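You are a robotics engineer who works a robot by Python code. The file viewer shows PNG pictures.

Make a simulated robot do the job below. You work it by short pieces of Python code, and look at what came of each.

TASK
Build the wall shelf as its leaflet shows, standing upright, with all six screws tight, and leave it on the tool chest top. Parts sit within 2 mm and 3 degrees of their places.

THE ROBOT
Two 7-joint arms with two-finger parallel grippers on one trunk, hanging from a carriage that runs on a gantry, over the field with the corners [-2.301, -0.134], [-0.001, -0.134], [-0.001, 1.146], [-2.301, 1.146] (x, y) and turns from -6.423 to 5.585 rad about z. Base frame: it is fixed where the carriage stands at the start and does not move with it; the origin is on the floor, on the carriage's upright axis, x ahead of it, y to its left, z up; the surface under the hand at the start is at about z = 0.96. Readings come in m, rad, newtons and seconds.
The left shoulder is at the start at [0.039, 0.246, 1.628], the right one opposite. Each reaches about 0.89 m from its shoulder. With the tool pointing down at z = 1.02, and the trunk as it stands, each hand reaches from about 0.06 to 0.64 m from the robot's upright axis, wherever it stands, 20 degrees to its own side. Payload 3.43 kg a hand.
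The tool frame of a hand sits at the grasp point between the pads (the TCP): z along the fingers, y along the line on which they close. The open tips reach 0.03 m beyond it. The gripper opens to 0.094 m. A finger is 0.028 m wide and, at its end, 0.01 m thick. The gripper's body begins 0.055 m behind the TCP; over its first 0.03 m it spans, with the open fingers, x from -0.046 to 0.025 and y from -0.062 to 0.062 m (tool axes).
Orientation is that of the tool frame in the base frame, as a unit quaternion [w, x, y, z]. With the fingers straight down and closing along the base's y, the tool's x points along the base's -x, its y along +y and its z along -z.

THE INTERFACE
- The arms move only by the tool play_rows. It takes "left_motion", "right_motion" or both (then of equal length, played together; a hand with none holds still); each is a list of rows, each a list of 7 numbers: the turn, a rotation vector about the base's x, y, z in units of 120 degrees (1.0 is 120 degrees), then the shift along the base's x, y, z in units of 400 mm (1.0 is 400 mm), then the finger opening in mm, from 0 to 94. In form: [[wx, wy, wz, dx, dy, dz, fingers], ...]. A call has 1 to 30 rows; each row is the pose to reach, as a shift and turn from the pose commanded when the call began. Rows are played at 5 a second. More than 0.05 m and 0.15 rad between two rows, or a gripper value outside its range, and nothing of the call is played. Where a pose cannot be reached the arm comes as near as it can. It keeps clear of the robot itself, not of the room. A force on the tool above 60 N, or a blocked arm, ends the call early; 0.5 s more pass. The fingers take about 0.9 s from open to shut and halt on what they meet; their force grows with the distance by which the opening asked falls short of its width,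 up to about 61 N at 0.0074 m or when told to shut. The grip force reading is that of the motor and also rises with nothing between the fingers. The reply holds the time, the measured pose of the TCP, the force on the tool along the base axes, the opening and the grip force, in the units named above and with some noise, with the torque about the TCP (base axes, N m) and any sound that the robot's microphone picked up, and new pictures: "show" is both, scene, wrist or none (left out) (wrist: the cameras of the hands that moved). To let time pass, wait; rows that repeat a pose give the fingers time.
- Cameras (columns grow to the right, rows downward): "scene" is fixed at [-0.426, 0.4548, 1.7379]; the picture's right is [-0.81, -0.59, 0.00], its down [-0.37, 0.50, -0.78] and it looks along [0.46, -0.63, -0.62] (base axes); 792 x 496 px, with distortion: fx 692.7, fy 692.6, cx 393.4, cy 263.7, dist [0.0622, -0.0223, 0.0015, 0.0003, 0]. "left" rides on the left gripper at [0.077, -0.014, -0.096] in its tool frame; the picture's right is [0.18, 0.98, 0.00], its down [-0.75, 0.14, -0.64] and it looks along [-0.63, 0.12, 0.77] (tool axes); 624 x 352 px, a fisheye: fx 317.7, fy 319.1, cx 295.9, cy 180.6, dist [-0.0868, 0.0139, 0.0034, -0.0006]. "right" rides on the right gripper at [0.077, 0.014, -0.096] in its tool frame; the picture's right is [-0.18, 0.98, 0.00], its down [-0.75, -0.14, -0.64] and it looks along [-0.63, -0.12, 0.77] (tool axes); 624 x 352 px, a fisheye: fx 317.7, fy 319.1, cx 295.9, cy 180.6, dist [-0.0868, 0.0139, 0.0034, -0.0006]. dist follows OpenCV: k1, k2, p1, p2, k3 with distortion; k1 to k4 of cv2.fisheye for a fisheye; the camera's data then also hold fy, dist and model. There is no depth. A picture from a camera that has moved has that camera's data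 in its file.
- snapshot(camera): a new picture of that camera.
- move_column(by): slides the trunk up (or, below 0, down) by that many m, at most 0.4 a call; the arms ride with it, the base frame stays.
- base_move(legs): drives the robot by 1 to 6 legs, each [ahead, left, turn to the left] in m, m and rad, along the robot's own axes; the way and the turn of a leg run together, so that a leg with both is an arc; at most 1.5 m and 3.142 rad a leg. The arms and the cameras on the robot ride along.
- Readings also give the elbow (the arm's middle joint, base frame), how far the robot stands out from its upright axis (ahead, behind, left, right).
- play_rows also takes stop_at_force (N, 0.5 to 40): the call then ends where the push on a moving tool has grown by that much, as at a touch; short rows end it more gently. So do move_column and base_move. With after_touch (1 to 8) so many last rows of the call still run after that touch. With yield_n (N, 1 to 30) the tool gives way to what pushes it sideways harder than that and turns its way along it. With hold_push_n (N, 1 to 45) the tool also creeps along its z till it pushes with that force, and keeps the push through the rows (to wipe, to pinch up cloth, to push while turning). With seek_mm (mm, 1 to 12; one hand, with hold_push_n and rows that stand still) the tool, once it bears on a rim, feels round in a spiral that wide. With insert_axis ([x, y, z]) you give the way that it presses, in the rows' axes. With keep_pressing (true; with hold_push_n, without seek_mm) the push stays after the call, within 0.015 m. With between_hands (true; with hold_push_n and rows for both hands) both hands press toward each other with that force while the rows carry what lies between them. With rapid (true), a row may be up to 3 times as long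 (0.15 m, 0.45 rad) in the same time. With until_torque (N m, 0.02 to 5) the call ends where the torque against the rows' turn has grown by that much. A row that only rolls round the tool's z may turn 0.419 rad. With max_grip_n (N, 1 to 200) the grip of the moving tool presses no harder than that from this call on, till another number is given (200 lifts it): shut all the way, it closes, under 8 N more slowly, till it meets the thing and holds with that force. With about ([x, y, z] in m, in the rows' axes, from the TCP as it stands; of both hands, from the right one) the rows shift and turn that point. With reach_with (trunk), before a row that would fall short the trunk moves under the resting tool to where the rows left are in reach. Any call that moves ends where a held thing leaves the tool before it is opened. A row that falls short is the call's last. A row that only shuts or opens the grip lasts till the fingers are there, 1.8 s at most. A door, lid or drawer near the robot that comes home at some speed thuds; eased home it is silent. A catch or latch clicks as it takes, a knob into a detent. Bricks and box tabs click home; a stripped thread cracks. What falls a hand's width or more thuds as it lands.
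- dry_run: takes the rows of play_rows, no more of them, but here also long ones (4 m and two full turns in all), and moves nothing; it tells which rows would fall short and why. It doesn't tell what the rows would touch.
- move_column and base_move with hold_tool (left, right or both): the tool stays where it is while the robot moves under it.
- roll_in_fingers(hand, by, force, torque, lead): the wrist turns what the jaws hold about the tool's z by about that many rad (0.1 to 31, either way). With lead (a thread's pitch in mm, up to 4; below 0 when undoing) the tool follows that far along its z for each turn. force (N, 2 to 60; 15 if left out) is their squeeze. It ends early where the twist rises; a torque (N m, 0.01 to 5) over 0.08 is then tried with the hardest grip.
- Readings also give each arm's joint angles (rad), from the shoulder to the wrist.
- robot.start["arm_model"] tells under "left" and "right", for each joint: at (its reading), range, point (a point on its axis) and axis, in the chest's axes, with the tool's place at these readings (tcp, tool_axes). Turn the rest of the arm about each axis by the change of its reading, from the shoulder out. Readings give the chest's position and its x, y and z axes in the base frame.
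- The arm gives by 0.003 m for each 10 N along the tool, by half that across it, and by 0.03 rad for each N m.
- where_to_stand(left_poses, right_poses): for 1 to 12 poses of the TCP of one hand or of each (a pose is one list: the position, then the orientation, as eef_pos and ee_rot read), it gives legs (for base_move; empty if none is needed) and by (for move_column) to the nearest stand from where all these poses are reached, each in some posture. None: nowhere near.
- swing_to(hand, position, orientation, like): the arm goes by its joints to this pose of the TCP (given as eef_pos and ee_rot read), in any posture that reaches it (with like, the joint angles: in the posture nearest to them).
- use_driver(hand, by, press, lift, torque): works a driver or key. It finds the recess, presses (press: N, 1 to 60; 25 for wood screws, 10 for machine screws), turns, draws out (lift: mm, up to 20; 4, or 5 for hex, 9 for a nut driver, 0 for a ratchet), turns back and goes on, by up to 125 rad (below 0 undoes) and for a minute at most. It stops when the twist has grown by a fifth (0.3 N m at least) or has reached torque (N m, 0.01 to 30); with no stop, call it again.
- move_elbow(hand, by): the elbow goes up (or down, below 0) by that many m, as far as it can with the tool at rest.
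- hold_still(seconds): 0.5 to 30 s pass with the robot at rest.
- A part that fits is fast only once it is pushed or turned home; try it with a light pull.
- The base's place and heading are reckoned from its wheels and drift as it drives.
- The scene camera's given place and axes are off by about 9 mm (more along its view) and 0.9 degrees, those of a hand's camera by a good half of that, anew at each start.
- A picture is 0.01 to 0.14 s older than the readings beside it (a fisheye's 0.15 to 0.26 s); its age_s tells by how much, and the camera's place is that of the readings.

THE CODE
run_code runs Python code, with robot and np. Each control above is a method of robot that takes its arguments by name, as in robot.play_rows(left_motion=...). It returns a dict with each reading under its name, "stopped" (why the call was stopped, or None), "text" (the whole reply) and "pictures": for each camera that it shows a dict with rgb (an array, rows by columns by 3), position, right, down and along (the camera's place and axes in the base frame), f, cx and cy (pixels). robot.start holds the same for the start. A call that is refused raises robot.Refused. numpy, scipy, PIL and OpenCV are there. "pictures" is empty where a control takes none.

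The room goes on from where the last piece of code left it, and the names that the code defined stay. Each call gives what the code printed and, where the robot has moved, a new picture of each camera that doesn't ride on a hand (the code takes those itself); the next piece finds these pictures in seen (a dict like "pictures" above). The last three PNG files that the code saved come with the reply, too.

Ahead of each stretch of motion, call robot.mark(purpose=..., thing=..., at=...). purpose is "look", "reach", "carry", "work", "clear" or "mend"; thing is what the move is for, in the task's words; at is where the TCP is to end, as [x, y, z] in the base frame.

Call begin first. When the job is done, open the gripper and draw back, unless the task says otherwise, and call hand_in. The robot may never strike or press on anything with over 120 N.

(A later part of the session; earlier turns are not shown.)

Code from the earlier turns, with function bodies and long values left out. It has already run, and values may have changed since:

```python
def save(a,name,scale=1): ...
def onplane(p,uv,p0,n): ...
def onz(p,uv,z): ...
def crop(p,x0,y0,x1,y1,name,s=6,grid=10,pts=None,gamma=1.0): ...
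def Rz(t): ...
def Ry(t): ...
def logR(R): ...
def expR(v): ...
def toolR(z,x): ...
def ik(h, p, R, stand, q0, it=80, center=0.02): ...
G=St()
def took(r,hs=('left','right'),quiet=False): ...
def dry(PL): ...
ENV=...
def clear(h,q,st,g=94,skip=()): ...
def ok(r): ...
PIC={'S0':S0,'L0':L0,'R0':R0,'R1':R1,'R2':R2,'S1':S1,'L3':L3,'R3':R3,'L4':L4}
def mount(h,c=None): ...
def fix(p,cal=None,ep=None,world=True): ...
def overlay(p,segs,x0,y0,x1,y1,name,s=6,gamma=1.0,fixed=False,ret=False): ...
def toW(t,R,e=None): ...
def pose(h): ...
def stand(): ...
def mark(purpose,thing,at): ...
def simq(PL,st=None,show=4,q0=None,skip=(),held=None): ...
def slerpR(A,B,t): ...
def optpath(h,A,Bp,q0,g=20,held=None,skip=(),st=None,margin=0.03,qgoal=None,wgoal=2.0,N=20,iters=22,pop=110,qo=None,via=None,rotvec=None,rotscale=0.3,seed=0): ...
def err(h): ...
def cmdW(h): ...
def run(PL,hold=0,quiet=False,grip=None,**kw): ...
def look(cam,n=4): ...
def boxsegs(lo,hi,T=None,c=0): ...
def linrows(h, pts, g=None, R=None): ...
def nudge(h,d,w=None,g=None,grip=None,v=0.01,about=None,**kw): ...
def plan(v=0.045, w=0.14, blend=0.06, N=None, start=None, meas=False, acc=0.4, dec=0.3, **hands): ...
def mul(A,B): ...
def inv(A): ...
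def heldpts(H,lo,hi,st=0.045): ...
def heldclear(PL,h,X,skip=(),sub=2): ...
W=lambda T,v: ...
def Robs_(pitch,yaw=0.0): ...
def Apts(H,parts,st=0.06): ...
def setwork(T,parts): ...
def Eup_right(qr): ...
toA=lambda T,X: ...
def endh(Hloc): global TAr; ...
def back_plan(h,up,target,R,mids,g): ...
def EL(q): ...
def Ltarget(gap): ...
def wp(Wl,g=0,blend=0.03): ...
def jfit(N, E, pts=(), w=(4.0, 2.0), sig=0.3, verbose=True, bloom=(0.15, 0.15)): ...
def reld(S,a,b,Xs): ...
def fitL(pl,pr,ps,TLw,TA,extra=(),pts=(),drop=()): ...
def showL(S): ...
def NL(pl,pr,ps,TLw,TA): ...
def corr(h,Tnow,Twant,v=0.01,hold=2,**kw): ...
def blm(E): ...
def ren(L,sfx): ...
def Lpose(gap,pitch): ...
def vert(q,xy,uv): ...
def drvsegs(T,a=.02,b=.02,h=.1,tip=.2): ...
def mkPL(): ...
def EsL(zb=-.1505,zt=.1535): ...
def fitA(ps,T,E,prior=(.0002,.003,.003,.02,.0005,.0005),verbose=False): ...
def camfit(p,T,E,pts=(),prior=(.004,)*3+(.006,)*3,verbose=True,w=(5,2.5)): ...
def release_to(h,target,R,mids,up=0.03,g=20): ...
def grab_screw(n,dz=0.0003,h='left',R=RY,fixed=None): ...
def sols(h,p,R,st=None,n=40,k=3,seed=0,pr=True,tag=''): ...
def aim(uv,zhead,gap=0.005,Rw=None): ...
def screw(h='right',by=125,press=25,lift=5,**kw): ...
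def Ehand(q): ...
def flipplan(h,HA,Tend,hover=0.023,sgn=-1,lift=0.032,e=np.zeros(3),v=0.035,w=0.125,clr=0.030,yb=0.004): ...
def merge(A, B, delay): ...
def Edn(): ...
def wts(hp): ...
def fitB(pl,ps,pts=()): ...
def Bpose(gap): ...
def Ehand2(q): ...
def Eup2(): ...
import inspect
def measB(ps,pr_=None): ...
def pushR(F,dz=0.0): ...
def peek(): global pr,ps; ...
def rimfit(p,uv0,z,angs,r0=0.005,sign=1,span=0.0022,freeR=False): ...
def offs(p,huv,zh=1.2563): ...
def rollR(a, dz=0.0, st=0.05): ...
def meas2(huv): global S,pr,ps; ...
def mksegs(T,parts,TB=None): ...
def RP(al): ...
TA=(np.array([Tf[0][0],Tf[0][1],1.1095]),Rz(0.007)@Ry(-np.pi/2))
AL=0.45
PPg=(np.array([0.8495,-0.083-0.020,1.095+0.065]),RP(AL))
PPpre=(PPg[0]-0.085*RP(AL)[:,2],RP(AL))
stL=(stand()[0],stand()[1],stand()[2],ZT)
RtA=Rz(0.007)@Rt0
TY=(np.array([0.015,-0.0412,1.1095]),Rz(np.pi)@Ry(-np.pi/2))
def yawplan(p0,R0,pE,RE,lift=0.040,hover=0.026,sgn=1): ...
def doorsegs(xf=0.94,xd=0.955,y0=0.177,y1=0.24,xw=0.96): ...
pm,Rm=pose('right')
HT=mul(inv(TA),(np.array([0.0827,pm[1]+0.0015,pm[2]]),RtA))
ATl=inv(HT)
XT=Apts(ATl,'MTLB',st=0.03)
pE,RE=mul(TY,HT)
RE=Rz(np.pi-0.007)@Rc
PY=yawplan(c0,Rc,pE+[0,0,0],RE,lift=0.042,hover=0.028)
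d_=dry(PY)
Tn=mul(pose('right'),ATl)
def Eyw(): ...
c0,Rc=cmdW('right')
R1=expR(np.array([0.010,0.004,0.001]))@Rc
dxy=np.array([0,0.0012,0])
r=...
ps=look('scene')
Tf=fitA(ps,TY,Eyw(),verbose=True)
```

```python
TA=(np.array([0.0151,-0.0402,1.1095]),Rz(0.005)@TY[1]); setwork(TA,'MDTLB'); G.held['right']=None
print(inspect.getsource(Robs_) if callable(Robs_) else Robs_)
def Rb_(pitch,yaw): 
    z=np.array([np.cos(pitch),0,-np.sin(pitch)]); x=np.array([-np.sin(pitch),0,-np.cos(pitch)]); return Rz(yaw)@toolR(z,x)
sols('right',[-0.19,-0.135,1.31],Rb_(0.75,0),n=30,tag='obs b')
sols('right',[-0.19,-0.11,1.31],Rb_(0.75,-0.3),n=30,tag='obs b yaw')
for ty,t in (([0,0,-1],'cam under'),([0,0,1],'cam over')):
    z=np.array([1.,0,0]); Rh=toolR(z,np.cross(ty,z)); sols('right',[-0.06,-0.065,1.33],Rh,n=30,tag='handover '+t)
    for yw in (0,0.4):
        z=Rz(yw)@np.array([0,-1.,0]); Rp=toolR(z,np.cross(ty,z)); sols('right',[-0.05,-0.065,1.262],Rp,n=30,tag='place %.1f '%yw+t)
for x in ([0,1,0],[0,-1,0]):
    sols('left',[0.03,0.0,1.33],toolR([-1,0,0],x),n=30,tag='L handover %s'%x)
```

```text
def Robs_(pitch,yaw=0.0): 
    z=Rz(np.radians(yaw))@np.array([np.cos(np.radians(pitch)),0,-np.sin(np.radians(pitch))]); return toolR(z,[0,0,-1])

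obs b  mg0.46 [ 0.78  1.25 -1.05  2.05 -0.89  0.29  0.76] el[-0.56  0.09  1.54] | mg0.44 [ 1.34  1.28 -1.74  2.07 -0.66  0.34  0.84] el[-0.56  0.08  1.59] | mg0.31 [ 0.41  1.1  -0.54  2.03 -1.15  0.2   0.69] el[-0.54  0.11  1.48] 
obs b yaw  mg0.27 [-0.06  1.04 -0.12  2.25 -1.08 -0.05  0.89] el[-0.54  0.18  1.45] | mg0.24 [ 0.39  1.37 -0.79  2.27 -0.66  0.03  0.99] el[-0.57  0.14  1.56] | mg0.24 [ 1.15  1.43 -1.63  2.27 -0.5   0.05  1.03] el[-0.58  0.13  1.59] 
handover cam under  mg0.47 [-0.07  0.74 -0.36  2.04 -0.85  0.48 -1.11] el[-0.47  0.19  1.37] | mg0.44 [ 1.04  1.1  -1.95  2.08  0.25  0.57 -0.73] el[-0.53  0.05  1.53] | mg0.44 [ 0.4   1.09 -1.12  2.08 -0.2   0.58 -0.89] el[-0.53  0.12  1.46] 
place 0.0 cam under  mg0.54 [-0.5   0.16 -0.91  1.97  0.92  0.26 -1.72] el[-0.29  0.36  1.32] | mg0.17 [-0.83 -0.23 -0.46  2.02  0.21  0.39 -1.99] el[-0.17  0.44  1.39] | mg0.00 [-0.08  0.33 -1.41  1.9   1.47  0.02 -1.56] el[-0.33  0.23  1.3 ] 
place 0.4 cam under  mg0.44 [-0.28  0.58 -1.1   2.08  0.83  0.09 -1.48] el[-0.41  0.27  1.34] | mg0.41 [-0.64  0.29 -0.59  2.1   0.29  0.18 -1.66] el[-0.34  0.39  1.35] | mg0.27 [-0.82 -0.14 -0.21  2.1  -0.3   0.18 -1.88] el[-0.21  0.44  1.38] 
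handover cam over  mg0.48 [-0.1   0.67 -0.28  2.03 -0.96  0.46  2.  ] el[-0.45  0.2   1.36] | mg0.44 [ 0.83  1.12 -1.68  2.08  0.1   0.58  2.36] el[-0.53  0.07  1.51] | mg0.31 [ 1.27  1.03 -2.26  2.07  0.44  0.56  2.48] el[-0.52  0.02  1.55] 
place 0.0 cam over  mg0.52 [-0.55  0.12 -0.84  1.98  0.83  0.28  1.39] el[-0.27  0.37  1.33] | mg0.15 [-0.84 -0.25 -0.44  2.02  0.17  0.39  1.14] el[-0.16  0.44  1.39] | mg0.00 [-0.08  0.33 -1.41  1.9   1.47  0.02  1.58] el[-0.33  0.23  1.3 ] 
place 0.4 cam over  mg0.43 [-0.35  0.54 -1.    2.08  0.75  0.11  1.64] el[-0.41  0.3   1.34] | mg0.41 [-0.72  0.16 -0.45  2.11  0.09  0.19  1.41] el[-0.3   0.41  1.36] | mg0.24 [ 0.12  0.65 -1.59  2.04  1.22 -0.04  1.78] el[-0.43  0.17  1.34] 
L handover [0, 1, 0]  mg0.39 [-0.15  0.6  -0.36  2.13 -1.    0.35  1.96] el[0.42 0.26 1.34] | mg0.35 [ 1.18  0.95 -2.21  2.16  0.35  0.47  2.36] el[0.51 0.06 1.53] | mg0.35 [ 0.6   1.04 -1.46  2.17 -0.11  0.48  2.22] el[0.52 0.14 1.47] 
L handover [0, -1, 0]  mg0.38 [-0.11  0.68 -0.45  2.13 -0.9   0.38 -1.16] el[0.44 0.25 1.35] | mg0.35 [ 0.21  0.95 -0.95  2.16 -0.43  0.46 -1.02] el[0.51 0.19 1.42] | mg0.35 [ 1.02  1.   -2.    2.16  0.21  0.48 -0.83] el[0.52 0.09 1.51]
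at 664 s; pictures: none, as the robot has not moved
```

```python
zo=Rz(-0.3)@np.array([np.cos(0.5),0,-np.sin(0.5)]); ROB=toolR(zo,Rz(-0.3)@np.array([0,-1.,0])); Cw=np.array([-0.28,-0.145,1.315]); mo=mount('right'); pOB=Cw-ROB@mo[0]; print(pOB)
sols('right',pOB,ROB,n=30,tag='obs')
RPK=slerpR(ROB,toolR([0,0,-1],[0,-1,0]),0.3); pPK=np.array([-0.215,-0.13,1.47]); sk=sols('right',pPK,RPK,n=30,tag='park')
p0,R0=cmdW('right'); A0=(p0+[0,0,0.095],R0); q0=ik('right',A0[0],A0[1],stand(),np.array(G.r['right_joint angles']),30,0.0)[0]
w=logR(RPK@R0.T); print(w)
rv=w if w[2]<0 else w-2*np.pi*w/np.linalg.norm(w)
Wl=optpath('right',A0,(pPK,RPK),q0,g=30,qgoal=sk[0][1],rotvec=rv,iters=20)
PR=plan(start={'right':(p0,R0,34.)},right=[(A0[0],R0,34,0.02,0.035)]+wp(Wl,30)); PR={'right':((p0,R0,0.),[(p0,R0,34.)]+PR['right'][1])}
qq=simq(PR,show=3); dry(PR); print('lowered',clear('right',qq['right'],stL,30)[:2])
```

```text
[-0.1706 -0.0961  1.2808]
obs  mg0.35 [-0.29  0.94 -0.08  2.17 -0.85  0.1  -0.94] el[-0.52  0.23  1.43] | mg0.32 [ 0.02  1.31 -0.65  2.19 -0.38  0.17 -0.8 ] el[-0.57  0.17  1.52] | mg0.32 [ 0.64  1.4  -1.37  2.19 -0.19  0.19 -0.74] el[-0.57  0.14  1.56] 
park  mg0.20 [ 0.57  1.29 -0.27  2.31 -1.25  0.31 -0.34] el[-0.57  0.12  1.56] | mg0.19 [ 1.05  1.45 -0.86  2.33 -1.03  0.35 -0.31] el[-0.58  0.13  1.61] | mg0.18 [ 1.55  1.48 -1.4   2.33 -0.96  0.36 -0.3 ] el[-0.58  0.14  1.63] 
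[-1.0894  0.145   2.754 ]
opt cost 8.58 min clear 0.050 q end [ 0.68  1.37 -0.43  2.32 -1.15  0.33 -0.33]
right
  2 [ 0.015 -0.102  1.246] e0.000 mg0.19 [ 1.94 -0.1  -2.37  1.88 -0.67  0.14 -2.78] el[-0.18 -0.1   1.73] w_M 0.007 oth0.33 cg0.179 
  5 [ 0.014 -0.116  1.316] e0.000 mg0.28 [ 2.03  0.01 -2.29  1.83 -0.72  0.46 -2.72] el[-0.21 -0.1   1.76] w_M 0.038 oth0.36 cg0.165 
  8 [ 0.01  -0.14   1.348] e0.000 mg0.30 [ 1.97  0.08 -2.27  1.61 -0.77  0.85 -2.64] el[-0.24 -0.11  1.74] w_M 0.066 oth0.38 cg0.146 
  11 [ 0.    -0.162  1.376] e0.000 mg0.32 [ 1.88  0.15 -2.25  1.41 -0.82  1.18 -2.52] el[-0.26 -0.11  1.71] w_M 0.092 oth0.38 cg0.130 
  14 [-0.013 -0.182  1.402] e0.000 mg0.40 [ 1.77  0.25 -2.16  1.27 -0.89  1.4  -2.36] el[-0.29 -0.12  1.68] wall 0.113 oth0.38 cg0.122 
  17 [-0.03  -0.199  1.426] e0.000 mg0.45 [ 1.6   0.41 -1.91  1.22 -1.02  1.47 -2.16] el[-0.34 -0.11  1.63] wall 0.103 oth0.38 cg0.128 
  20 [-0.054 -0.207  1.45 ] e0.000 mg0.28 [ 1.23  0.63 -1.3   1.33 -1.19  1.22 -1.83] el[-0.41 -0.07  1.54] wall 0.128 oth0.38 cg0.155 
  23 [-0.097 -0.19   1.463] e0.000 mg0.36 [ 0.85  0.85 -0.78  1.7  -1.11  0.86 -1.26] el[-0.48  0.01  1.49] w_B 0.157 oth0.38 cg0.184 
  26 [-0.145 -0.166  1.467] e0.000 mg0.40 [ 0.71  1.07 -0.58  2.   -1.07  0.61 -0.84] el[-0.53  0.07  1.51] w_B 0.185 oth0.38 cg0.193 
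  29 [-0.192 -0.141  1.469] e0.000 mg0.29 [ 0.67  1.29 -0.47  2.23 -1.1   0.41 -0.49] el[-0.57  0.11  1.56] w_B 0.193 oth0.38 cg0.194 
  32 [-0.215 -0.13   1.47 ] e0.000 mg0.19 [ 0.69  1.37 -0.44  2.32 -1.15  0.33 -0.33] el[-0.57  0.13  1.58] w_B 0.203 oth0.38 cg0.193 
33 rows; dry: every row is in reach
lowered ('w_B', np.float64(0.05049300208152028))
at 664 s; pictures: scene
```

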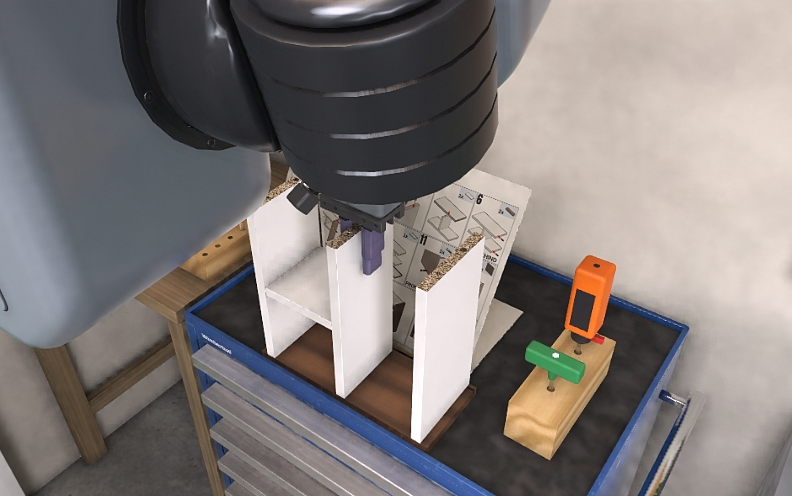

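```python
def twist_path(A,B,sgn,n=10,pos=None):
    # turn about the tool's own z while its direction goes straight to the end direction
    z0,z1=A[1][:,2],B[1][:,2]; ax=np.cross(z0,z1); an=np.arctan2(np.linalg.norm(ax),z0@z1); ax=ax/max(np.linalg.norm(ax),1e-9)
    Rr=A[1].T@expR(-ax*an)@B[1]; ro=np.arctan2(Rr[1,0],Rr[0,0])
    if sgn and ro*sgn<0: ro+=sgn*2*np.pi
    return [((A[0]+(B[0]-A[0])*t) if pos is None else pos(t),expR(ax*an*t)@A[1]@Rz(ro*t)) for t in np.linspace(0,1,n+1)[1:]]
pPK=np.array([-0.225,-0.15,1.47]); RPK=slerpR(ROB,toolR([0,0,-1],[0,-1,0]),0.35)
Wl=twist_path(A0,(pPK,RPK),+1)
PR=plan(w=0.145,start={'right':(p0,R0,34.)},right=[(A0[0],R0,34,0.02,0.035)]+wp(Wl,30)); PR={'right':((p0,R0,0.),[(p0,R0,34.)]+PR['right'][1])}
qq=simq(PR,show=3); dry(PR); print('lowered',clear('right',qq['right'],stL,30)[:2])
```

```text
right
  2 [ 0.015 -0.102  1.245] e0.000 mg0.19 [ 1.93 -0.1  -2.37  1.87 -0.67  0.14 -2.78] el[-0.18 -0.1   1.73] w_M 0.007 oth0.33 cg0.179 
  5 [-0.    -0.105  1.309] e0.000 mg0.28 [ 2.06  0.05 -2.29  2.01 -0.72  0.18 -2.58] el[-0.23 -0.09  1.77] w_M 0.033 oth0.35 cg0.178 
  8 [-0.029 -0.111  1.33 ] e0.000 mg0.30 [ 2.08  0.23 -2.27  2.11 -0.73  0.12 -2.27] el[-0.29 -0.09  1.77] w_M 0.057 oth0.36 cg0.181 
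  11 [-0.058 -0.117  1.35 ] e0.000 mg0.31 [ 2.1   0.41 -2.26  2.19 -0.73  0.08 -1.97] el[-0.35 -0.08  1.77] w_B 0.075 oth0.38 cg0.183 
  14 [-0.087 -0.122  1.371] e0.000 mg0.26 [ 2.13  0.6  -2.26  2.25 -0.73  0.08 -1.68] el[-0.41 -0.05  1.77] w_B 0.090 oth0.38 cg0.184 
  17 [-0.116 -0.128  1.392] e0.000 mg0.22 [ 2.17  0.78 -2.26  2.3  -0.74  0.11 -1.4 ] el[-0.46 -0.02  1.76] w_B 0.112 oth0.38 cg0.185 
  20 [-0.145 -0.134  1.412] e0.000 mg0.20 [ 2.21  0.96 -2.27  2.31 -0.76  0.16 -1.12] el[-0.5   0.02  1.74] w_B 0.132 oth0.38 cg0.187 
  23 [-0.173 -0.14   1.433] e0.000 mg0.20 [ 2.26  1.13 -2.26  2.31 -0.79  0.24 -0.84] el[-0.54  0.06  1.72] w_B 0.158 oth0.38 cg0.189 
  26 [-0.202 -0.145  1.454] e0.000 mg0.22 [ 2.3   1.28 -2.25  2.29 -0.84  0.33 -0.55] el[-0.56  0.1   1.69] w_B 0.185 oth0.38 cg0.192 
  29 [-0.223 -0.15   1.469] e0.000 mg0.25 [ 2.33  1.38 -2.24  2.26 -0.87  0.4  -0.33] el[-0.57  0.12  1.68] w_B 0.207 oth0.38 cg0.195 
  30 [-0.225 -0.15   1.47 ] e0.000 mg0.26 [ 2.34  1.38 -2.24  2.26 -0.88  0.41 -0.31] el[-0.57  0.12  1.67] w_B 0.209 oth0.38 cg0.195 
31 rows; dry: every row is in reach
lowered ('w_B', np.float64(0.061006098800980874))
at 664 s; pictures: scene
```

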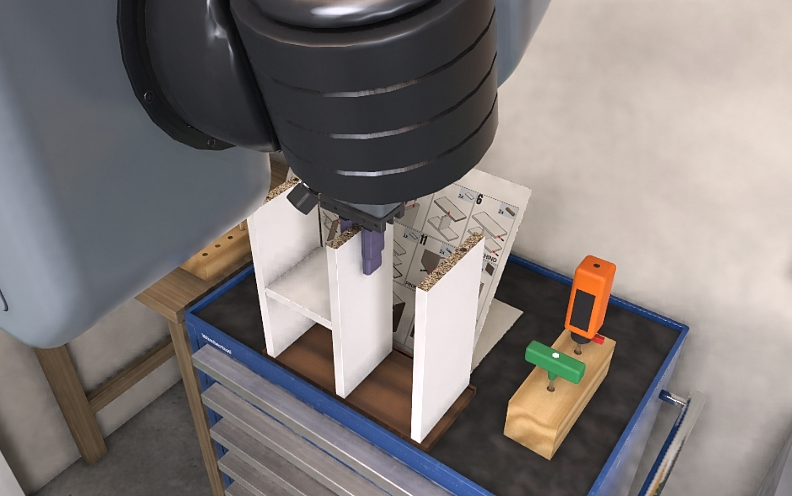

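```python
mark('clear','wall shelf',pPK)
r=ok(run(PR)); ps=look('scene'); pl=look('left')
Tf=fitA(ps,TA,Eyw(),verbose=True); print(Tf[0],(logR(Tf[1]@TY[1].T)*1000).round(1))
sg=[(a,b,0) for a,b,*_ in boxsegs([0.848,-0.361,0.9655],[0.851,-0.083,1.2245])]+[(a,b,1) for a,b,*_ in boxsegs([0.786,-0.373,0.9655],[0.801,-0.072,1.0955])]
overlay(pl,sg,200,10,380,260,'a.png',s=4); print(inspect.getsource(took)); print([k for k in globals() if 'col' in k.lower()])
```

```text
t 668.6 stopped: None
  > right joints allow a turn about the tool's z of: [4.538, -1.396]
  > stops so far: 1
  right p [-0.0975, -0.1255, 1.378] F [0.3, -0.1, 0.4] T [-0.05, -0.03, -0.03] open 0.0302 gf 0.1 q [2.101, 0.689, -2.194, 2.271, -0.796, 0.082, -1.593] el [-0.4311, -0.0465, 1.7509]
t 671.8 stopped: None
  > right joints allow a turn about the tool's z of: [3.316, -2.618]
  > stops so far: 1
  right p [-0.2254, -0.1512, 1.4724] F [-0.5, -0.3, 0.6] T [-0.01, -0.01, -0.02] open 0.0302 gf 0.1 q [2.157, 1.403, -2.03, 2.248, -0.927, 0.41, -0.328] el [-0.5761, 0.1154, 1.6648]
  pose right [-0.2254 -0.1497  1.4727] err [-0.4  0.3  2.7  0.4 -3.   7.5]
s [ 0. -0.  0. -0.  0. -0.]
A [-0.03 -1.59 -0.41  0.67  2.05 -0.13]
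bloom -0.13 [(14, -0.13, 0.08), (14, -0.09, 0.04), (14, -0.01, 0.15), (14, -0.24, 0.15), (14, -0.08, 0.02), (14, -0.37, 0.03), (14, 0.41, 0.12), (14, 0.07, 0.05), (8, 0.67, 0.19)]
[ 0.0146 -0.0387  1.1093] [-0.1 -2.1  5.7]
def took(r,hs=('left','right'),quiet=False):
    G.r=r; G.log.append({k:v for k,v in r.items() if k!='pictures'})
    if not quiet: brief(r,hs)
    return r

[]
at 672 s; pictures: scene, a.png
```

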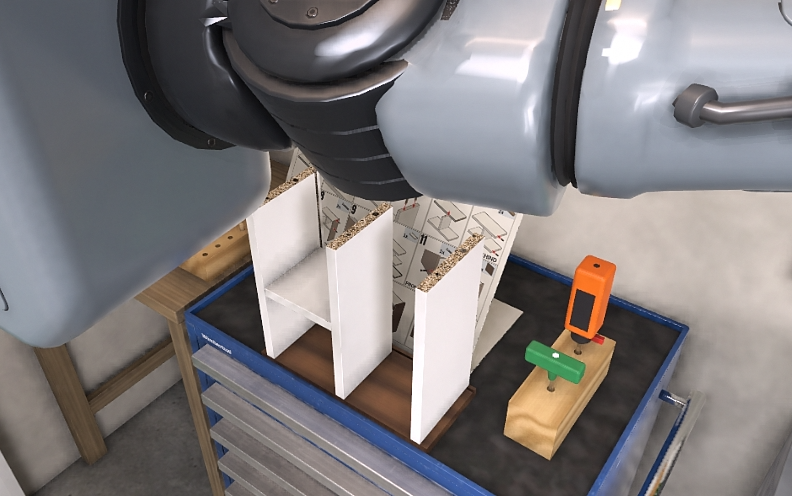

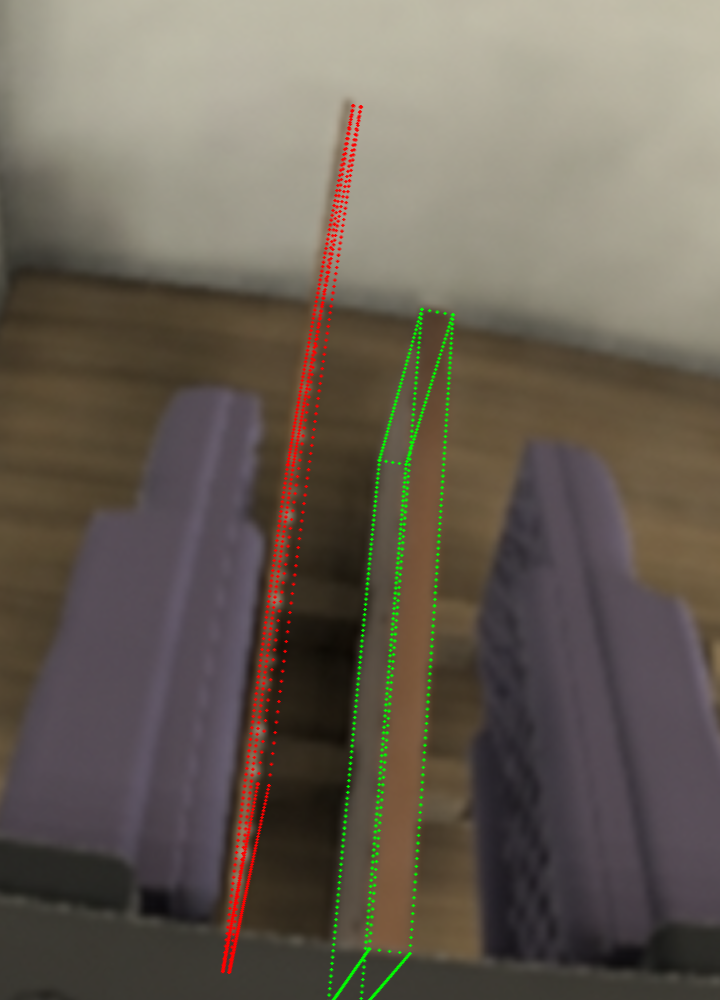

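```python
TA=(np.array([0.0146,-0.0389,1.1095]),Rz(0.0057)@TY[1]); setwork(TA,'MDTLB'); PIC['S_yaw']=ps
def column(by,**kw):
    z0=stand()[3]; r=took(robot.move_column(by=by,**kw)); dz=stand()[3]-z0; print('column',by,'measured',dz)
    for h in G.cmd:
        if kw.get('hold_tool') not in (h,'both'): G.cmd[h]=(G.cmd[h][0]+[0,0,dz],G.cmd[h][1])
    return ok(r)
mark('reach','back panel',PPpre[0])
column(-0.228); pl=look('left'); print(err('left'),err('right'))
overlay(pl,sg,160,0,420,260,'a.png',s=4)
```

```text
t 675.2 stopped: None
  > stops so far: 1
  left p [0.8457, -0.0227, 1.195] F [0.4, -0.8, 0.1] T [-0.05, 0.01, 0.02] open 0.0304 gf 0.0 q [0.51, 1.799, -1.604, 1.011, 0.857, 0.642, -1.037] el [0.578, 0.2845, 1.4408]
  right p [-0.2248, -0.1515, 1.2437] F [0.9, -0.3, 0.0] T [-0.01, 0.03, 0.01] open 0.0302 gf 0.0 q [2.189, 1.398, -2.068, 2.248, -0.918, 0.408, -0.328] el [-0.5746, 0.1163, 1.4399]
column -0.228 measured -0.22619999999999996
[ -4.    0.8  -1.4 -10.   -3.5  -1.3] [-0.  -0.5  0.4 -1.8 -1.4  8.8]
at 675 s; pictures: scene, a.png
```

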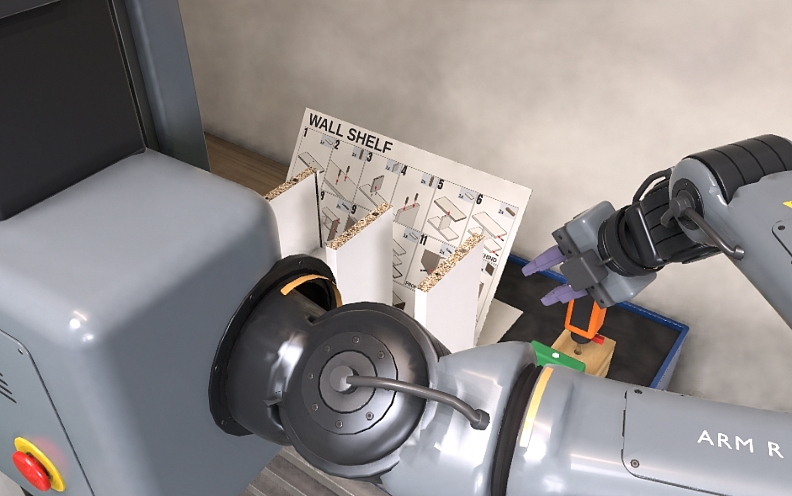

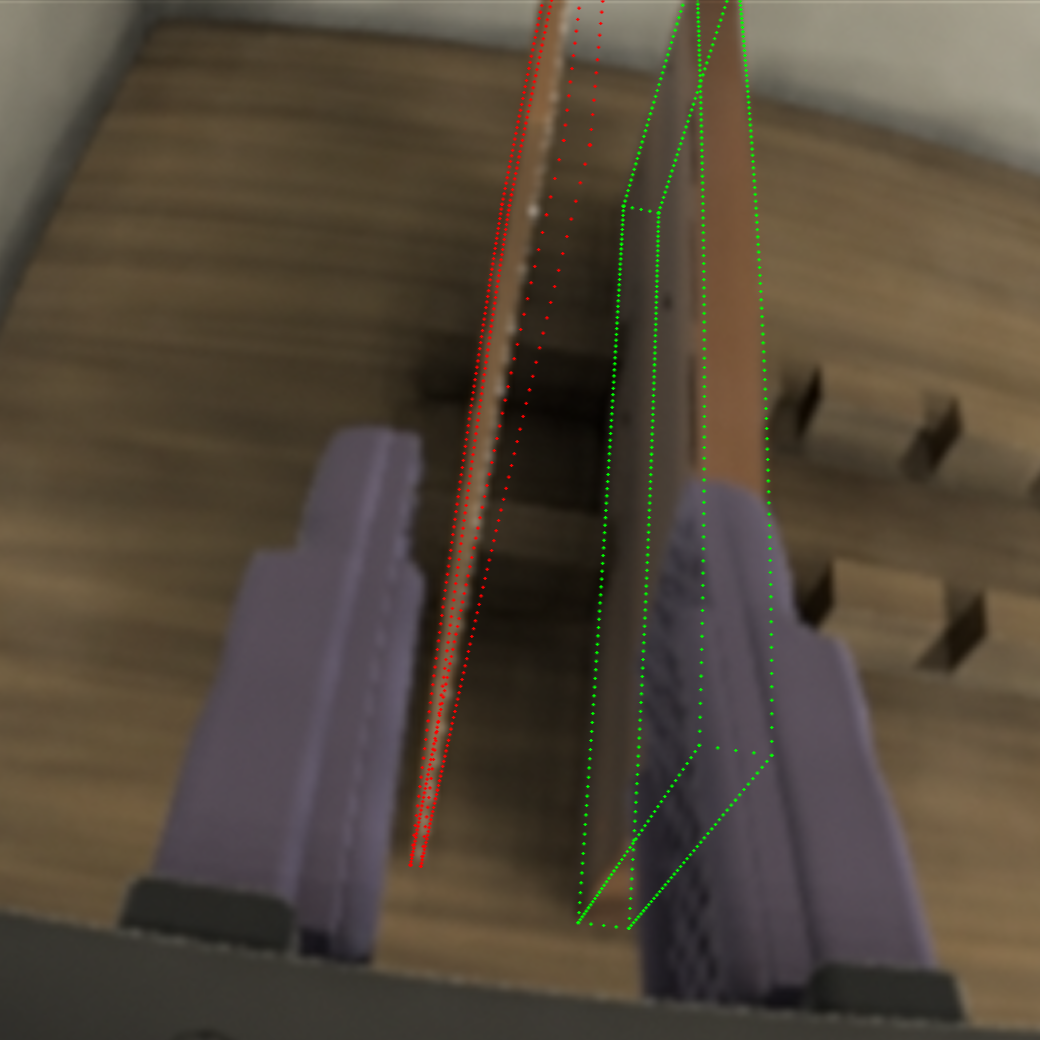

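```python
PIC['L_pan2']=pl; q=fix(pl)
for uv in [(299.0,0),(292.0,52),(283.0,97),(274.3,150),(264.3,213)]:
    print(onplane(q,[uv],[0,-0.083,0],[0,1,0]))
q2=fix(PIC['L_pan']); print(onz(q2,[(287.2,35.2),(273.5,120),(257.8,242)],1.2245))
print(pose('left')[0])
stL=stand()
RIn=toolR([-np.sin(AL),0,-np.cos(AL)],[np.cos(AL),0,-np.sin(AL)])
for z in (1.515,1.38,1.23):
    sols('left',[0.0146+0.065,-0.161,z],RIn,n=30,tag='ins %.2f'%z)
```

```text
[[ 0.8551 -0.083   1.244 ]]
[[ 0.8533 -0.083   1.2129]]
[[ 0.8531 -0.083   1.1779]]
[[ 0.8519 -0.083   1.1181]]
[[ 0.8497 -0.083   0.9775]]
[[ 0.8516 -0.3649  1.2245]
 [ 0.8525 -0.1953  1.2245]
 [ 0.8526 -0.0445  1.2245]]
[ 0.8455 -0.0257  1.1959]
ins 1.51  mg0.22 [ 2.75  0.47 -2.19  1.71 -0.68  1.15  1.64] el[0.38 0.11 1.68] | mg0.07 [ 2.41  0.51 -1.65  1.58 -1.39  0.94  1.27] el[0.39 0.04 1.63] 
ins 1.38  mg0.35 [ 2.58  0.55 -2.22  1.96 -0.6   0.81  1.66] el[0.41 0.07 1.65] | mg0.24 [ 2.13  0.65 -1.6   1.9  -1.22  0.64  1.43] el[0.44 0.   1.55] | mg0.05 [-0.74  2.52  1.17  1.94 -0.87  0.75  1.55] el[0.43 0.04 1.61] 
ins 1.23  mg0.40 [ 1.85  0.7  -1.7   2.02 -1.07  0.33  1.39] el[ 0.45 -0.02  1.48] | mg0.22 [ 2.33  0.52 -2.35  2.07 -0.48  0.46  1.58] el[0.4  0.01 1.6 ] | mg0.01 [-0.9   2.56  0.93  2.06 -0.62  0.44  1.53] el[0.42 0.   1.57]
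at 675 s; pictures: none, as the robot has not moved
```

```python
c0,Rc=cmdW('left'); pm,Rm=pose('left'); Rw=Ry(0.013)@Rz(-0.003)@RP(AL); R1=Rw@Rm.T@Rc
tg=c0+(np.array([0.8528,-0.103,1.160])-pm); zt_=R1[:,2]
PL=plan(v=0.025,left=[(tg-0.064*zt_,R1,28,0.008),(tg,R1,22)]); simq(PL,show=2,skip=('back',))
mark('reach','back panel',PPg[0])
r=ok(run(PL,hold=1)); pl=look('left'); crop(pl,200,0,400,260,'a.png',s=4,grid=20)
```

```text
left
  1 [ 0.857 -0.058  1.184] e0.000 mg0.74 [ 0.5   1.7  -1.48  0.89  0.73  0.72 -1.06] el[0.58 0.26 1.41] door 0.027 oth0.38 cg0.190 
  3 [ 0.857 -0.097  1.165] e0.000 mg0.81 [ 0.49  1.62 -1.33  0.84  0.53  0.75 -1.21] el[0.58 0.24 1.39] door 0.052 oth0.38 cg0.186 
  4 [ 0.857 -0.104  1.161] e0.000 mg0.80 [ 0.49  1.6  -1.31  0.83  0.49  0.76 -1.24] el[0.58 0.24 1.39] rack 0.051 oth0.38 cg0.186 
t 677.2 stopped: None
  > left joints allow a turn about the tool's z of: [1.745, -4.189]
  > stops so far: 1
  left p [0.8527, -0.0996, 1.1607] F [0.4, -0.7, 0.2] T [0.03, 0.0, 0.0] open 0.0218 gf 0.2 q [0.489, 1.606, -1.321, 0.846, 0.525, 0.747, -1.22] el [0.5811, 0.2434, 1.3872]
  pose left [ 0.8529 -0.1015  1.1602] err [-3.9  2.3 -1.2 -5.2  1.  -4.7]
at 677 s; pictures: scene, a.png
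```

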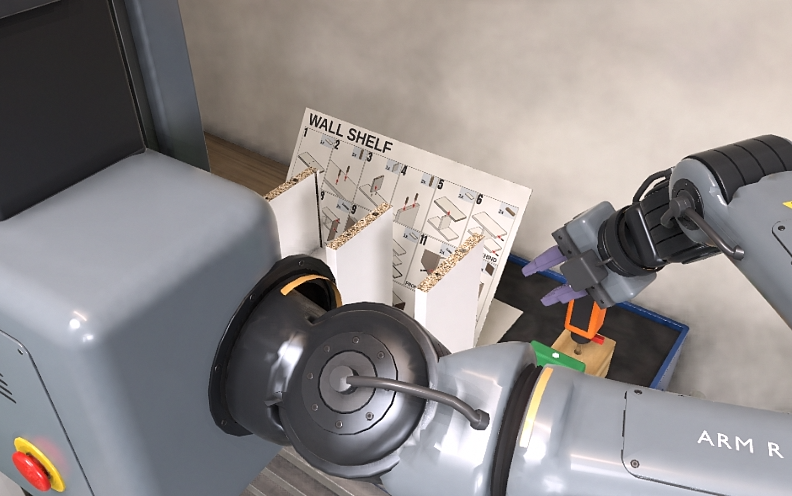

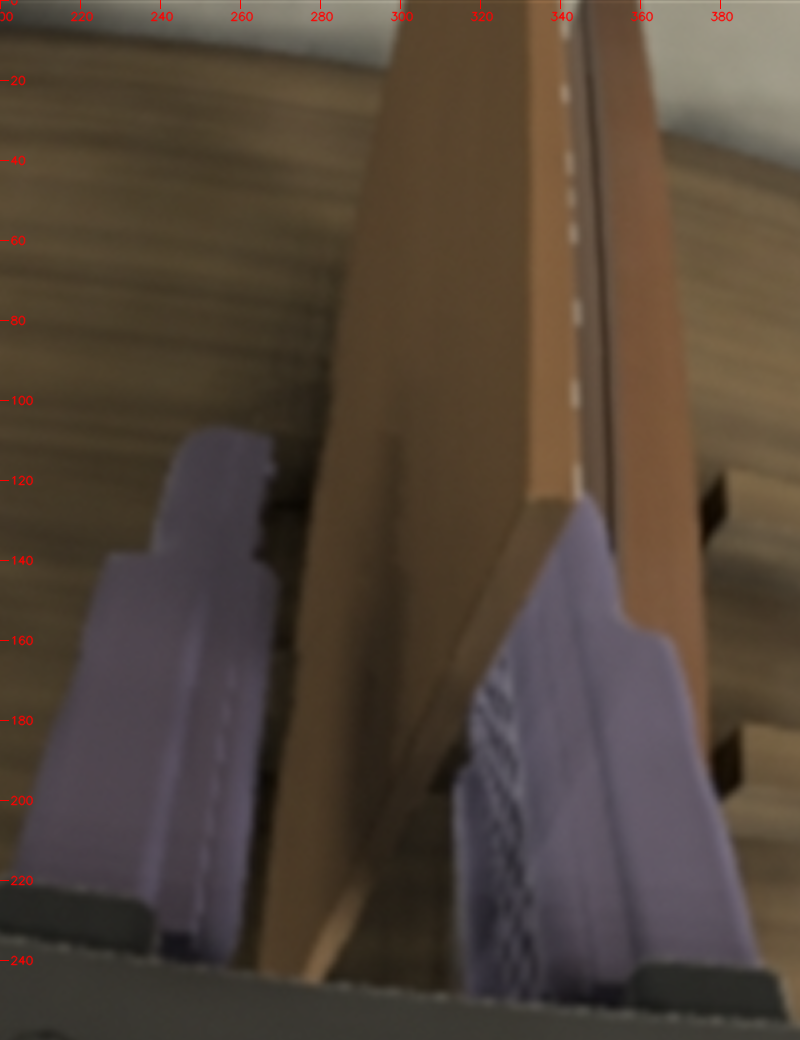

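```python
PIC['L_pan3']=pl; q=fix(pl); Tt=toW(*pl['tool'])
X=onz(q,[(331.7,124.5),(344.5,124.5),(332,5),(341.5,5)],1.2245); print(X); print(toA(Tt,X))
X=onplane(q,[(331.7,124.5),(344.5,124.5),(277,240),(283,240)],[0,-0.083,0],[0,1,0]); print(X); print(toA(Tt,X))
X=onz(q,[(283,90),(273,170)],0.9655); print(X,toA(Tt,X))
X=onplane(q,[(299,10),(292,45)],[0,-0.362,0],[0,1,0]); print(X,toA(Tt,X))
```

```text
[[ 0.8542 -0.0857  1.2245]
 [ 0.8513 -0.0864  1.2245]
 [ 0.854  -0.1334  1.2245]
 [ 0.8508 -0.1348  1.2245]]
[[ 0.0509 -0.     -0.0424]
 [ 0.0511  0.0029 -0.0418]
 [ 0.0718 -0.0001  0.0004]
 [ 0.0724  0.003   0.0018]]
[[ 0.8552 -0.083   1.2283]
 [ 0.8528 -0.083   1.2291]
 [ 0.8536 -0.083   1.1255]
 [ 0.8508 -0.083   1.127 ]]
[[ 0.0531 -0.001  -0.0465]
 [ 0.0538  0.0015 -0.0468]
 [-0.0393 -0.0011 -0.0013]
 [-0.0379  0.0017 -0.002 ]]
[[ 0.8495 -0.3126  0.9655]
 [ 0.8495 -0.1977  0.9655]] [[-0.0821 -0.0013  0.2753]
 [-0.1326 -0.0006  0.172 ]]
[[ 0.8502 -0.362   1.0632]
 [ 0.8483 -0.362   1.0031]] [[ 0.0273 -0.0006  0.2767]
 [-0.0267  0.0002  0.3031]]
at 677 s; pictures: none, as the robot has not moved
```

```python
r=ok(nudge('left',[-0.0008,0,0],grip=0,quiet=True,max_grip_n=200)); print(r['left_opening'],r['left_force'],r['left_ft_torque'])
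pl=look('left'); PIC['L_pan4']=pl; crop(pl,200,0,400,260,'a.png',s=4,grid=20)
Tt=toW(*pl['tool'])
# panel frame P: A's axes, origin at the middle of its lower (left) edge; X up its length, Y to the white face, Z across
PW,PH=0.259,0.279
Rw_=np.array([[0,-1.,0],[1,0,0],[0,0,1]])   # columns: X=+y, Y=-x, Z=+z
Pw=(np.array([0.852,-0.086-PH,0.9655+PW/2]),Rw_); PT=mul(inv(Tt),Pw)
Yp=np.array([0,1.,0]); Xp=PT[1][:,0].copy(); Xp[1]=0; Xp/=np.linalg.norm(Xp); PT=(PT[0]*[1,0,1],np.stack([Xp,Yp,np.cross(Xp,Yp)],1)); print(PT)
PBOX=([0,-0.0015,-PW/2],[PH,0.0015,PW/2]); XP=heldpts(PT,*PBOX,0.04); G.held['left']=XP
ENVback=ENV.pop('back')
def panel_at(dz,dy=0.0,dZ=0.0): return mul(TA,(np.array([0.135+dz,0.1224+dy,0.002+dZ]),np.eye(3)))
Hh=mul(panel_at(0.02),inv(PT)); print(Hh)
p0,R0=cmdW('left'); A0=(p0+[-0.004,0.01,0.075],R0); q0=ik('left',A0[0],A0[1],stand(),np.array(G.r['left_joint angles']),30,0.0)[0]
sI=sols('left',*Hh,n=40)
```

```text
0.0067 [-0.5, 0.0, -0.3] [-0.03, 0.02, 0.03]
(array([ 0.0563, -0.    ,  0.2636]), array([[-0.4391,  0.    ,  0.8984],
       [ 0.    ,  1.    ,  0.    ],
       [-0.8984,  0.    , -0.4391]]))
(array([ 0.0824, -0.1609,  1.5261]), array([[ 0.8984,  0.0057, -0.4391],
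       [ 0.0051, -1.    , -0.0025],
       [-0.4391,  0.    , -0.8984]]))
  mg0.20 [ 2.77  0.47 -2.19  1.68 -0.69  1.17  1.63] el[0.38 0.11 1.69] | mg0.06 [ 2.43  0.5  -1.67  1.55 -1.41  0.97  1.25] el[0.39 0.04 1.64]
at 678 s; pictures: scene, a.png
```

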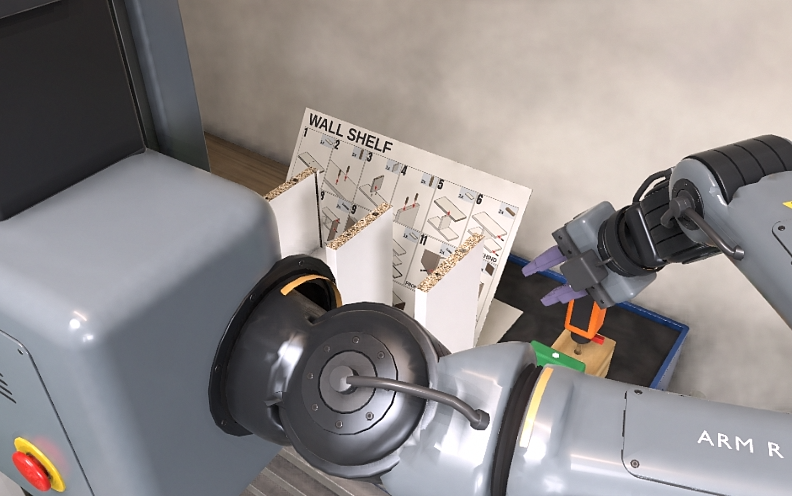

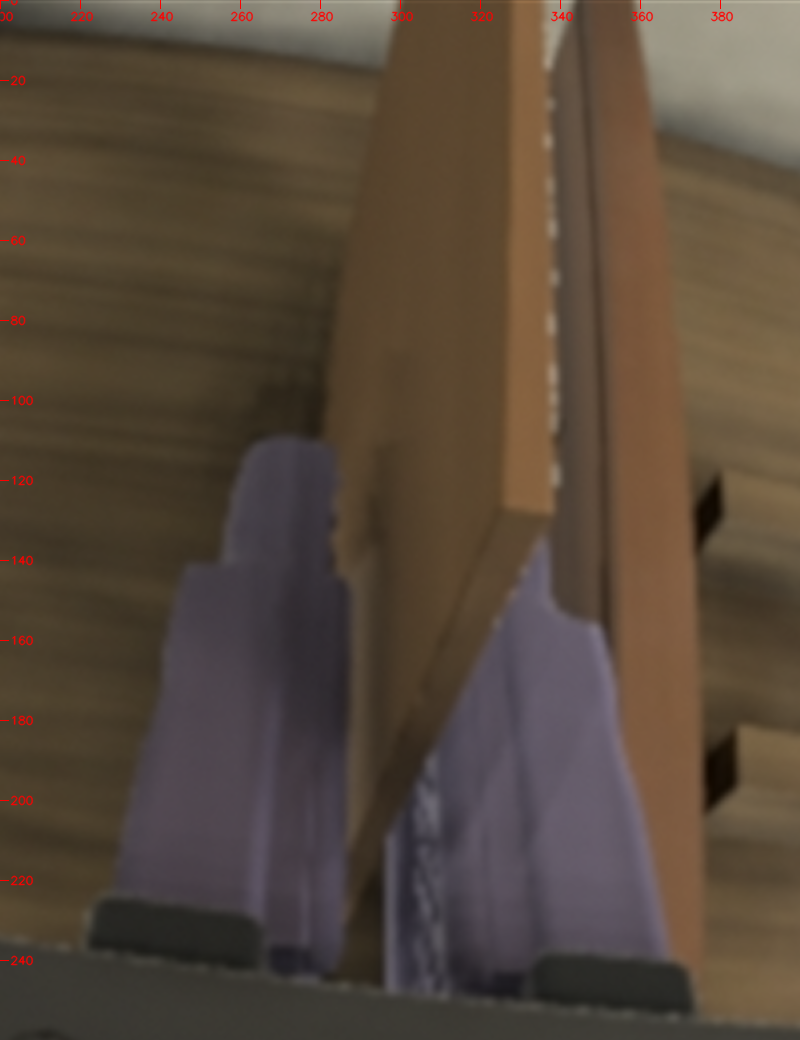

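```python
A0=(p0+[-0.003,0.0,0.145],R0); q0=ik('left',A0[0],A0[1],stand(),np.array(G.r['left_joint angles']),40,0.0)[0]; print(q0)
Hh2=(Hh[0]+[0.01,0.0,0.025],Hh[1])
Wl=optpath('left',A0,Hh2,q0,g=10,held=XP,via=[0,0.0,0.06],qgoal=sI[0][1],iters=30,margin=0.035)
PL=plan(left=[(p0+[-0.0007,0,0.05],R0,0,0.005,0.025),(A0[0],R0,0,0.03)]+wp(Wl,0)+[(Hh[0],Hh[1],0)])
simq(PL,show=3); heldclear(PL,'left',XP); dry(PL)
```

```text
[ 0.5025  1.8676 -1.0529  1.0548  0.1678  0.8077 -1.3177]
opt cost 9.77 min clear 0.073 q end [ 2.77  0.46 -2.16  1.61 -0.83  1.24  1.52]
left
  2 [ 0.855 -0.104  1.226] e0.000 mg0.82 [ 0.5   1.74 -1.21  0.98  0.35  0.76 -1.28] el[0.58 0.26 1.43] door 0.058 oth0.38 cg0.185 | held comb 0.027
  5 [ 0.819 -0.1    1.311] e0.000 mg0.67 [ 0.54  1.9  -1.09  1.11  0.2   0.91 -1.15] el[0.57 0.29 1.48] door 0.065 oth0.38 cg0.186 | held rack 0.023
  8 [ 0.747 -0.092  1.32 ] e0.000 mg0.65 [ 0.73  1.91 -1.17  1.22  0.14  1.14 -0.89] el[0.57 0.31 1.47] door 0.082 oth0.38 cg0.188 | held wall 0.143
  11 [ 0.677 -0.087  1.331] e0.000 mg0.67 [ 0.99  1.88 -1.29  1.31  0.06  1.34 -0.63] el[0.57 0.31 1.45] door 0.111 oth0.38 cg0.188 | held leaf 0.125
  14 [ 0.605 -0.092  1.348] e0.000 mg0.55 [ 1.39  1.84 -1.54  1.43 -0.06  1.45 -0.36] el[0.57 0.32 1.41] door 0.161 oth0.38 cg0.188 | held leaf 0.131
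  17 [ 0.517 -0.116  1.382] e0.000 mg0.58 [ 1.95  1.79 -1.91  1.59 -0.18  1.43  0.  ] el[0.58 0.3  1.37] door 0.229 oth0.38 cg0.189 | held wall 0.148
  20 [ 0.406 -0.159  1.439] e0.000 mg0.42 [ 2.29  1.64 -2.15  1.75 -0.12  1.27  0.54] el[0.58 0.24 1.39] leaf 0.257 oth0.38 cg0.185 | held leaf 0.135
  23 [ 0.296 -0.188  1.492] e0.000 mg0.49 [ 2.36  1.36 -2.07  1.79 -0.29  1.13  0.91] el[0.57 0.18 1.46] leaf 0.238 oth0.38 cg0.179 | held leaf 0.096
  26 [ 0.208 -0.191  1.525] e0.000 mg0.47 [ 2.5   1.06 -2.04  1.76 -0.56  1.09  1.16] el[0.53 0.13 1.55] wall 0.246 oth0.38 cg0.172 | held leaf 0.082
  29 [ 0.136 -0.176  1.543] e0.000 mg0.33 [ 2.64  0.72 -2.05  1.68 -0.8   1.13  1.36] el[0.45 0.11 1.63] wall 0.261 oth0.38 cg0.164 | held w_T 0.045
  32 [ 0.085 -0.161  1.534] e0.000 mg0.27 [ 2.7   0.48 -2.06  1.63 -0.93  1.16  1.49] el[0.38 0.1  1.68] w_T 0.260 oth0.35 cg0.157 | held w_T 0.026
  33 [ 0.082 -0.161  1.526] e0.000 mg0.29 [ 2.68  0.49 -2.05  1.65 -0.92  1.13  1.5 ] el[0.39 0.1  1.67] w_M 0.253 oth0.34 cg0.157 | held w_T 0.018
0:table 10 1:comb 11 2:comb 16 3:comb 46 4:rack 25 5:rack 15 6:rack 39 7:rack 83 8:rack 131 9:wall 144 10:wall 145 11:leaf 125 12:leaf 104 13:leaf 104 14:leaf 122 15:leaf 140 16:w_T 148 17:wall 148 18:leaf 145 19:leaf 141 20:leaf 135 21:leaf 124 22:leaf 110 23:leaf 96 24:leaf 85 25:leaf 80 26:leaf 79 27:leaf 86 28:w_T 65 29:w_T 45 30:w_T 36 31:w_T 36 32:w_T 26 33:w_B 18
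34 rows; dry: every row is in reach
at 678 s; pictures: scene
```

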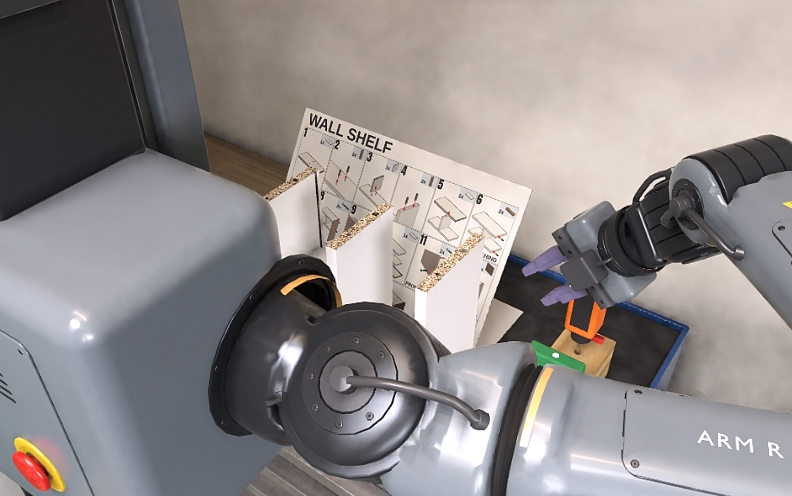

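```python
mark('carry','back panel',Hh[0])
PL1=plan(left=[(p0+[0.0005,0,0.05],R0,0,0.005,0.025),(p0+[-0.003,0,0.165],R0,0)])
r=ok(run(PL1)); pl=look('left'); crop(pl,200,0,400,260,'a.png',s=4,grid=20)
```

```text
t 680.0 stopped: None
  > left joints allow a turn about the tool's z of: [2.793, -5.236]
  > stops so far: 1
  left p [0.8484, -0.1006, 1.3243] F [-0.3, 0.0, -2.6] T [0.23, -0.03, 0.0] open 0.0066 gf 61.1 q [0.426, 1.915, -1.028, 1.077, 0.258, 0.801, -1.222] el [0.5654, 0.2804, 1.4896]
  pose left [ 0.848  -0.1026  1.3243] err [-5.   1.2 -2.1 -4.   3.7 -0.3]
at 680 s; pictures: scene, a.png
```

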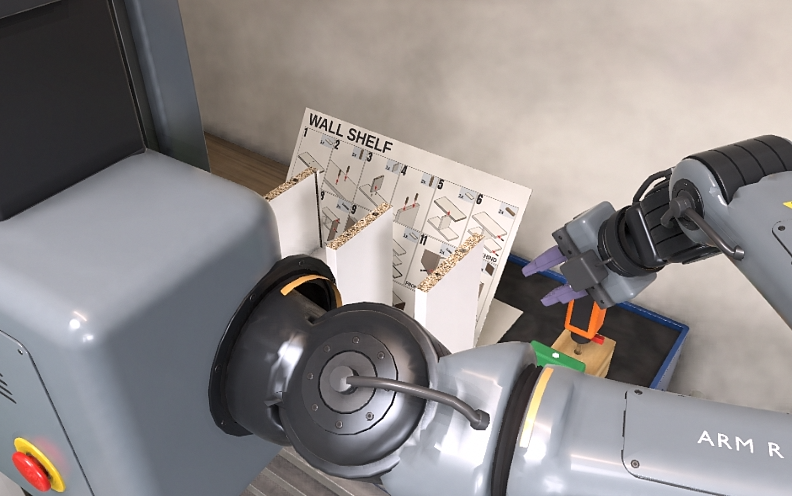

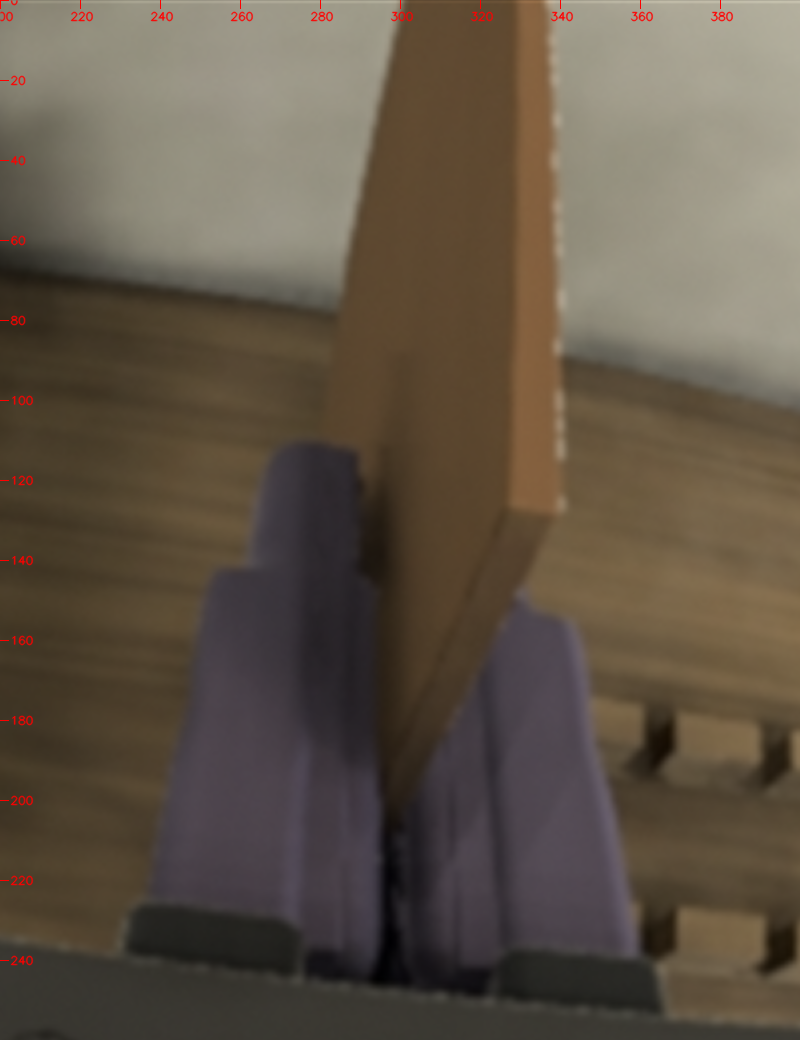

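```python
PIC['L_pan5']=pl
p0,R0=cmdW('left'); Wl2=[(p+[0,0,0.02*max(0,1-k/6)],R) for k,(p,R) in enumerate(Wl)]
PL=plan(left=wp(Wl2,0)+[(Hh[0]+[0.003,0,0.003],Hh[1],0)]); heldclear(PL,'left',XP); d_=dry(PL); assert 'every row' in d_['text']
mark('carry','back panel',Hh[0])
r=ok(run(PL,hold=2)); pl=look('left'); ps=look('scene'); pr=look('right')
def psegs(T,c=1): return [(W(T,a),W(T,b),c) for a,b,*_ in boxsegs(*PBOX)]
Pn=mul(pose('left'),PT); print(toA(TA,Pn[0]),(logR(TA[1].T@Pn[1])*1000).round(1))
overlay(ps,psegs(Pn)+mksegs(TA,'MTB'),260,100,540,320,'a.png',s=4); overlay(pl,psegs(Pn)+mksegs(TA,'MTB'),200,0,400,160,'b.png',s=5.5); save(pr['rgb'],'c.png',1.5)
```

```text
0:rack 44 1:rack 36 2:rack 43 3:rack 73 4:rack 116 5:wall 143 6:wall 144 7:wall 146 8:leaf 116 9:leaf 106 10:leaf 111 11:leaf 129 12:leaf 146 13:w_T 149 14:wall 147 15:leaf 144 16:leaf 140 17:leaf 133 18:leaf 121 19:leaf 108 20:leaf 94 21:leaf 84 22:leaf 79 23:leaf 80 24:w_T 86 25:w_T 64 26:w_T 45 27:w_T 36 28:w_T 36 29:w_T 28 30:w_B 21
31 rows; dry: every row is in reach
t 683.6 stopped: None
  > left joints allow a turn about the tool's z of: [3.84, -3.316]
  > stops so far: 1
  left p [0.4659, -0.1332, 1.404] F [-0.3, 0.2, -2.3] T [0.05, -0.24, 0.0] open 0.0067 gf 61.1 q [2.019, 1.747, -1.962, 1.688, -0.059, 1.347, 0.293] el [0.5766, 0.2825, 1.3738]
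t 687.1 stopped: None
  > left_mean force: [-0.05, -0.24, -2.03]
  > right_mean force: [-0.04, -0.36, 0.07]
  > left joints allow a turn about the tool's z of: [5.061, -1.745]
  > stops so far: 1
  left p [0.081, -0.1633, 1.5285] F [0.2, -1.1, -1.3] T [-0.01, -0.16, 0.01] open 0.0066 gf 60.9 q [2.655, 0.48, -2.007, 1.623, -1.004, 1.127, 1.447] el [0.38, 0.09, 1.6716]
  pose left [ 0.0803 -0.1612  1.528 ] err [-5.1 -0.3 -1.1 -2.8 -6.4 -1.6]
[0.1564 0.1233 0.0016] [-1.6  6.4 -2.9]
at 687 s; pictures: scene, a.png, b.png, c.png
```

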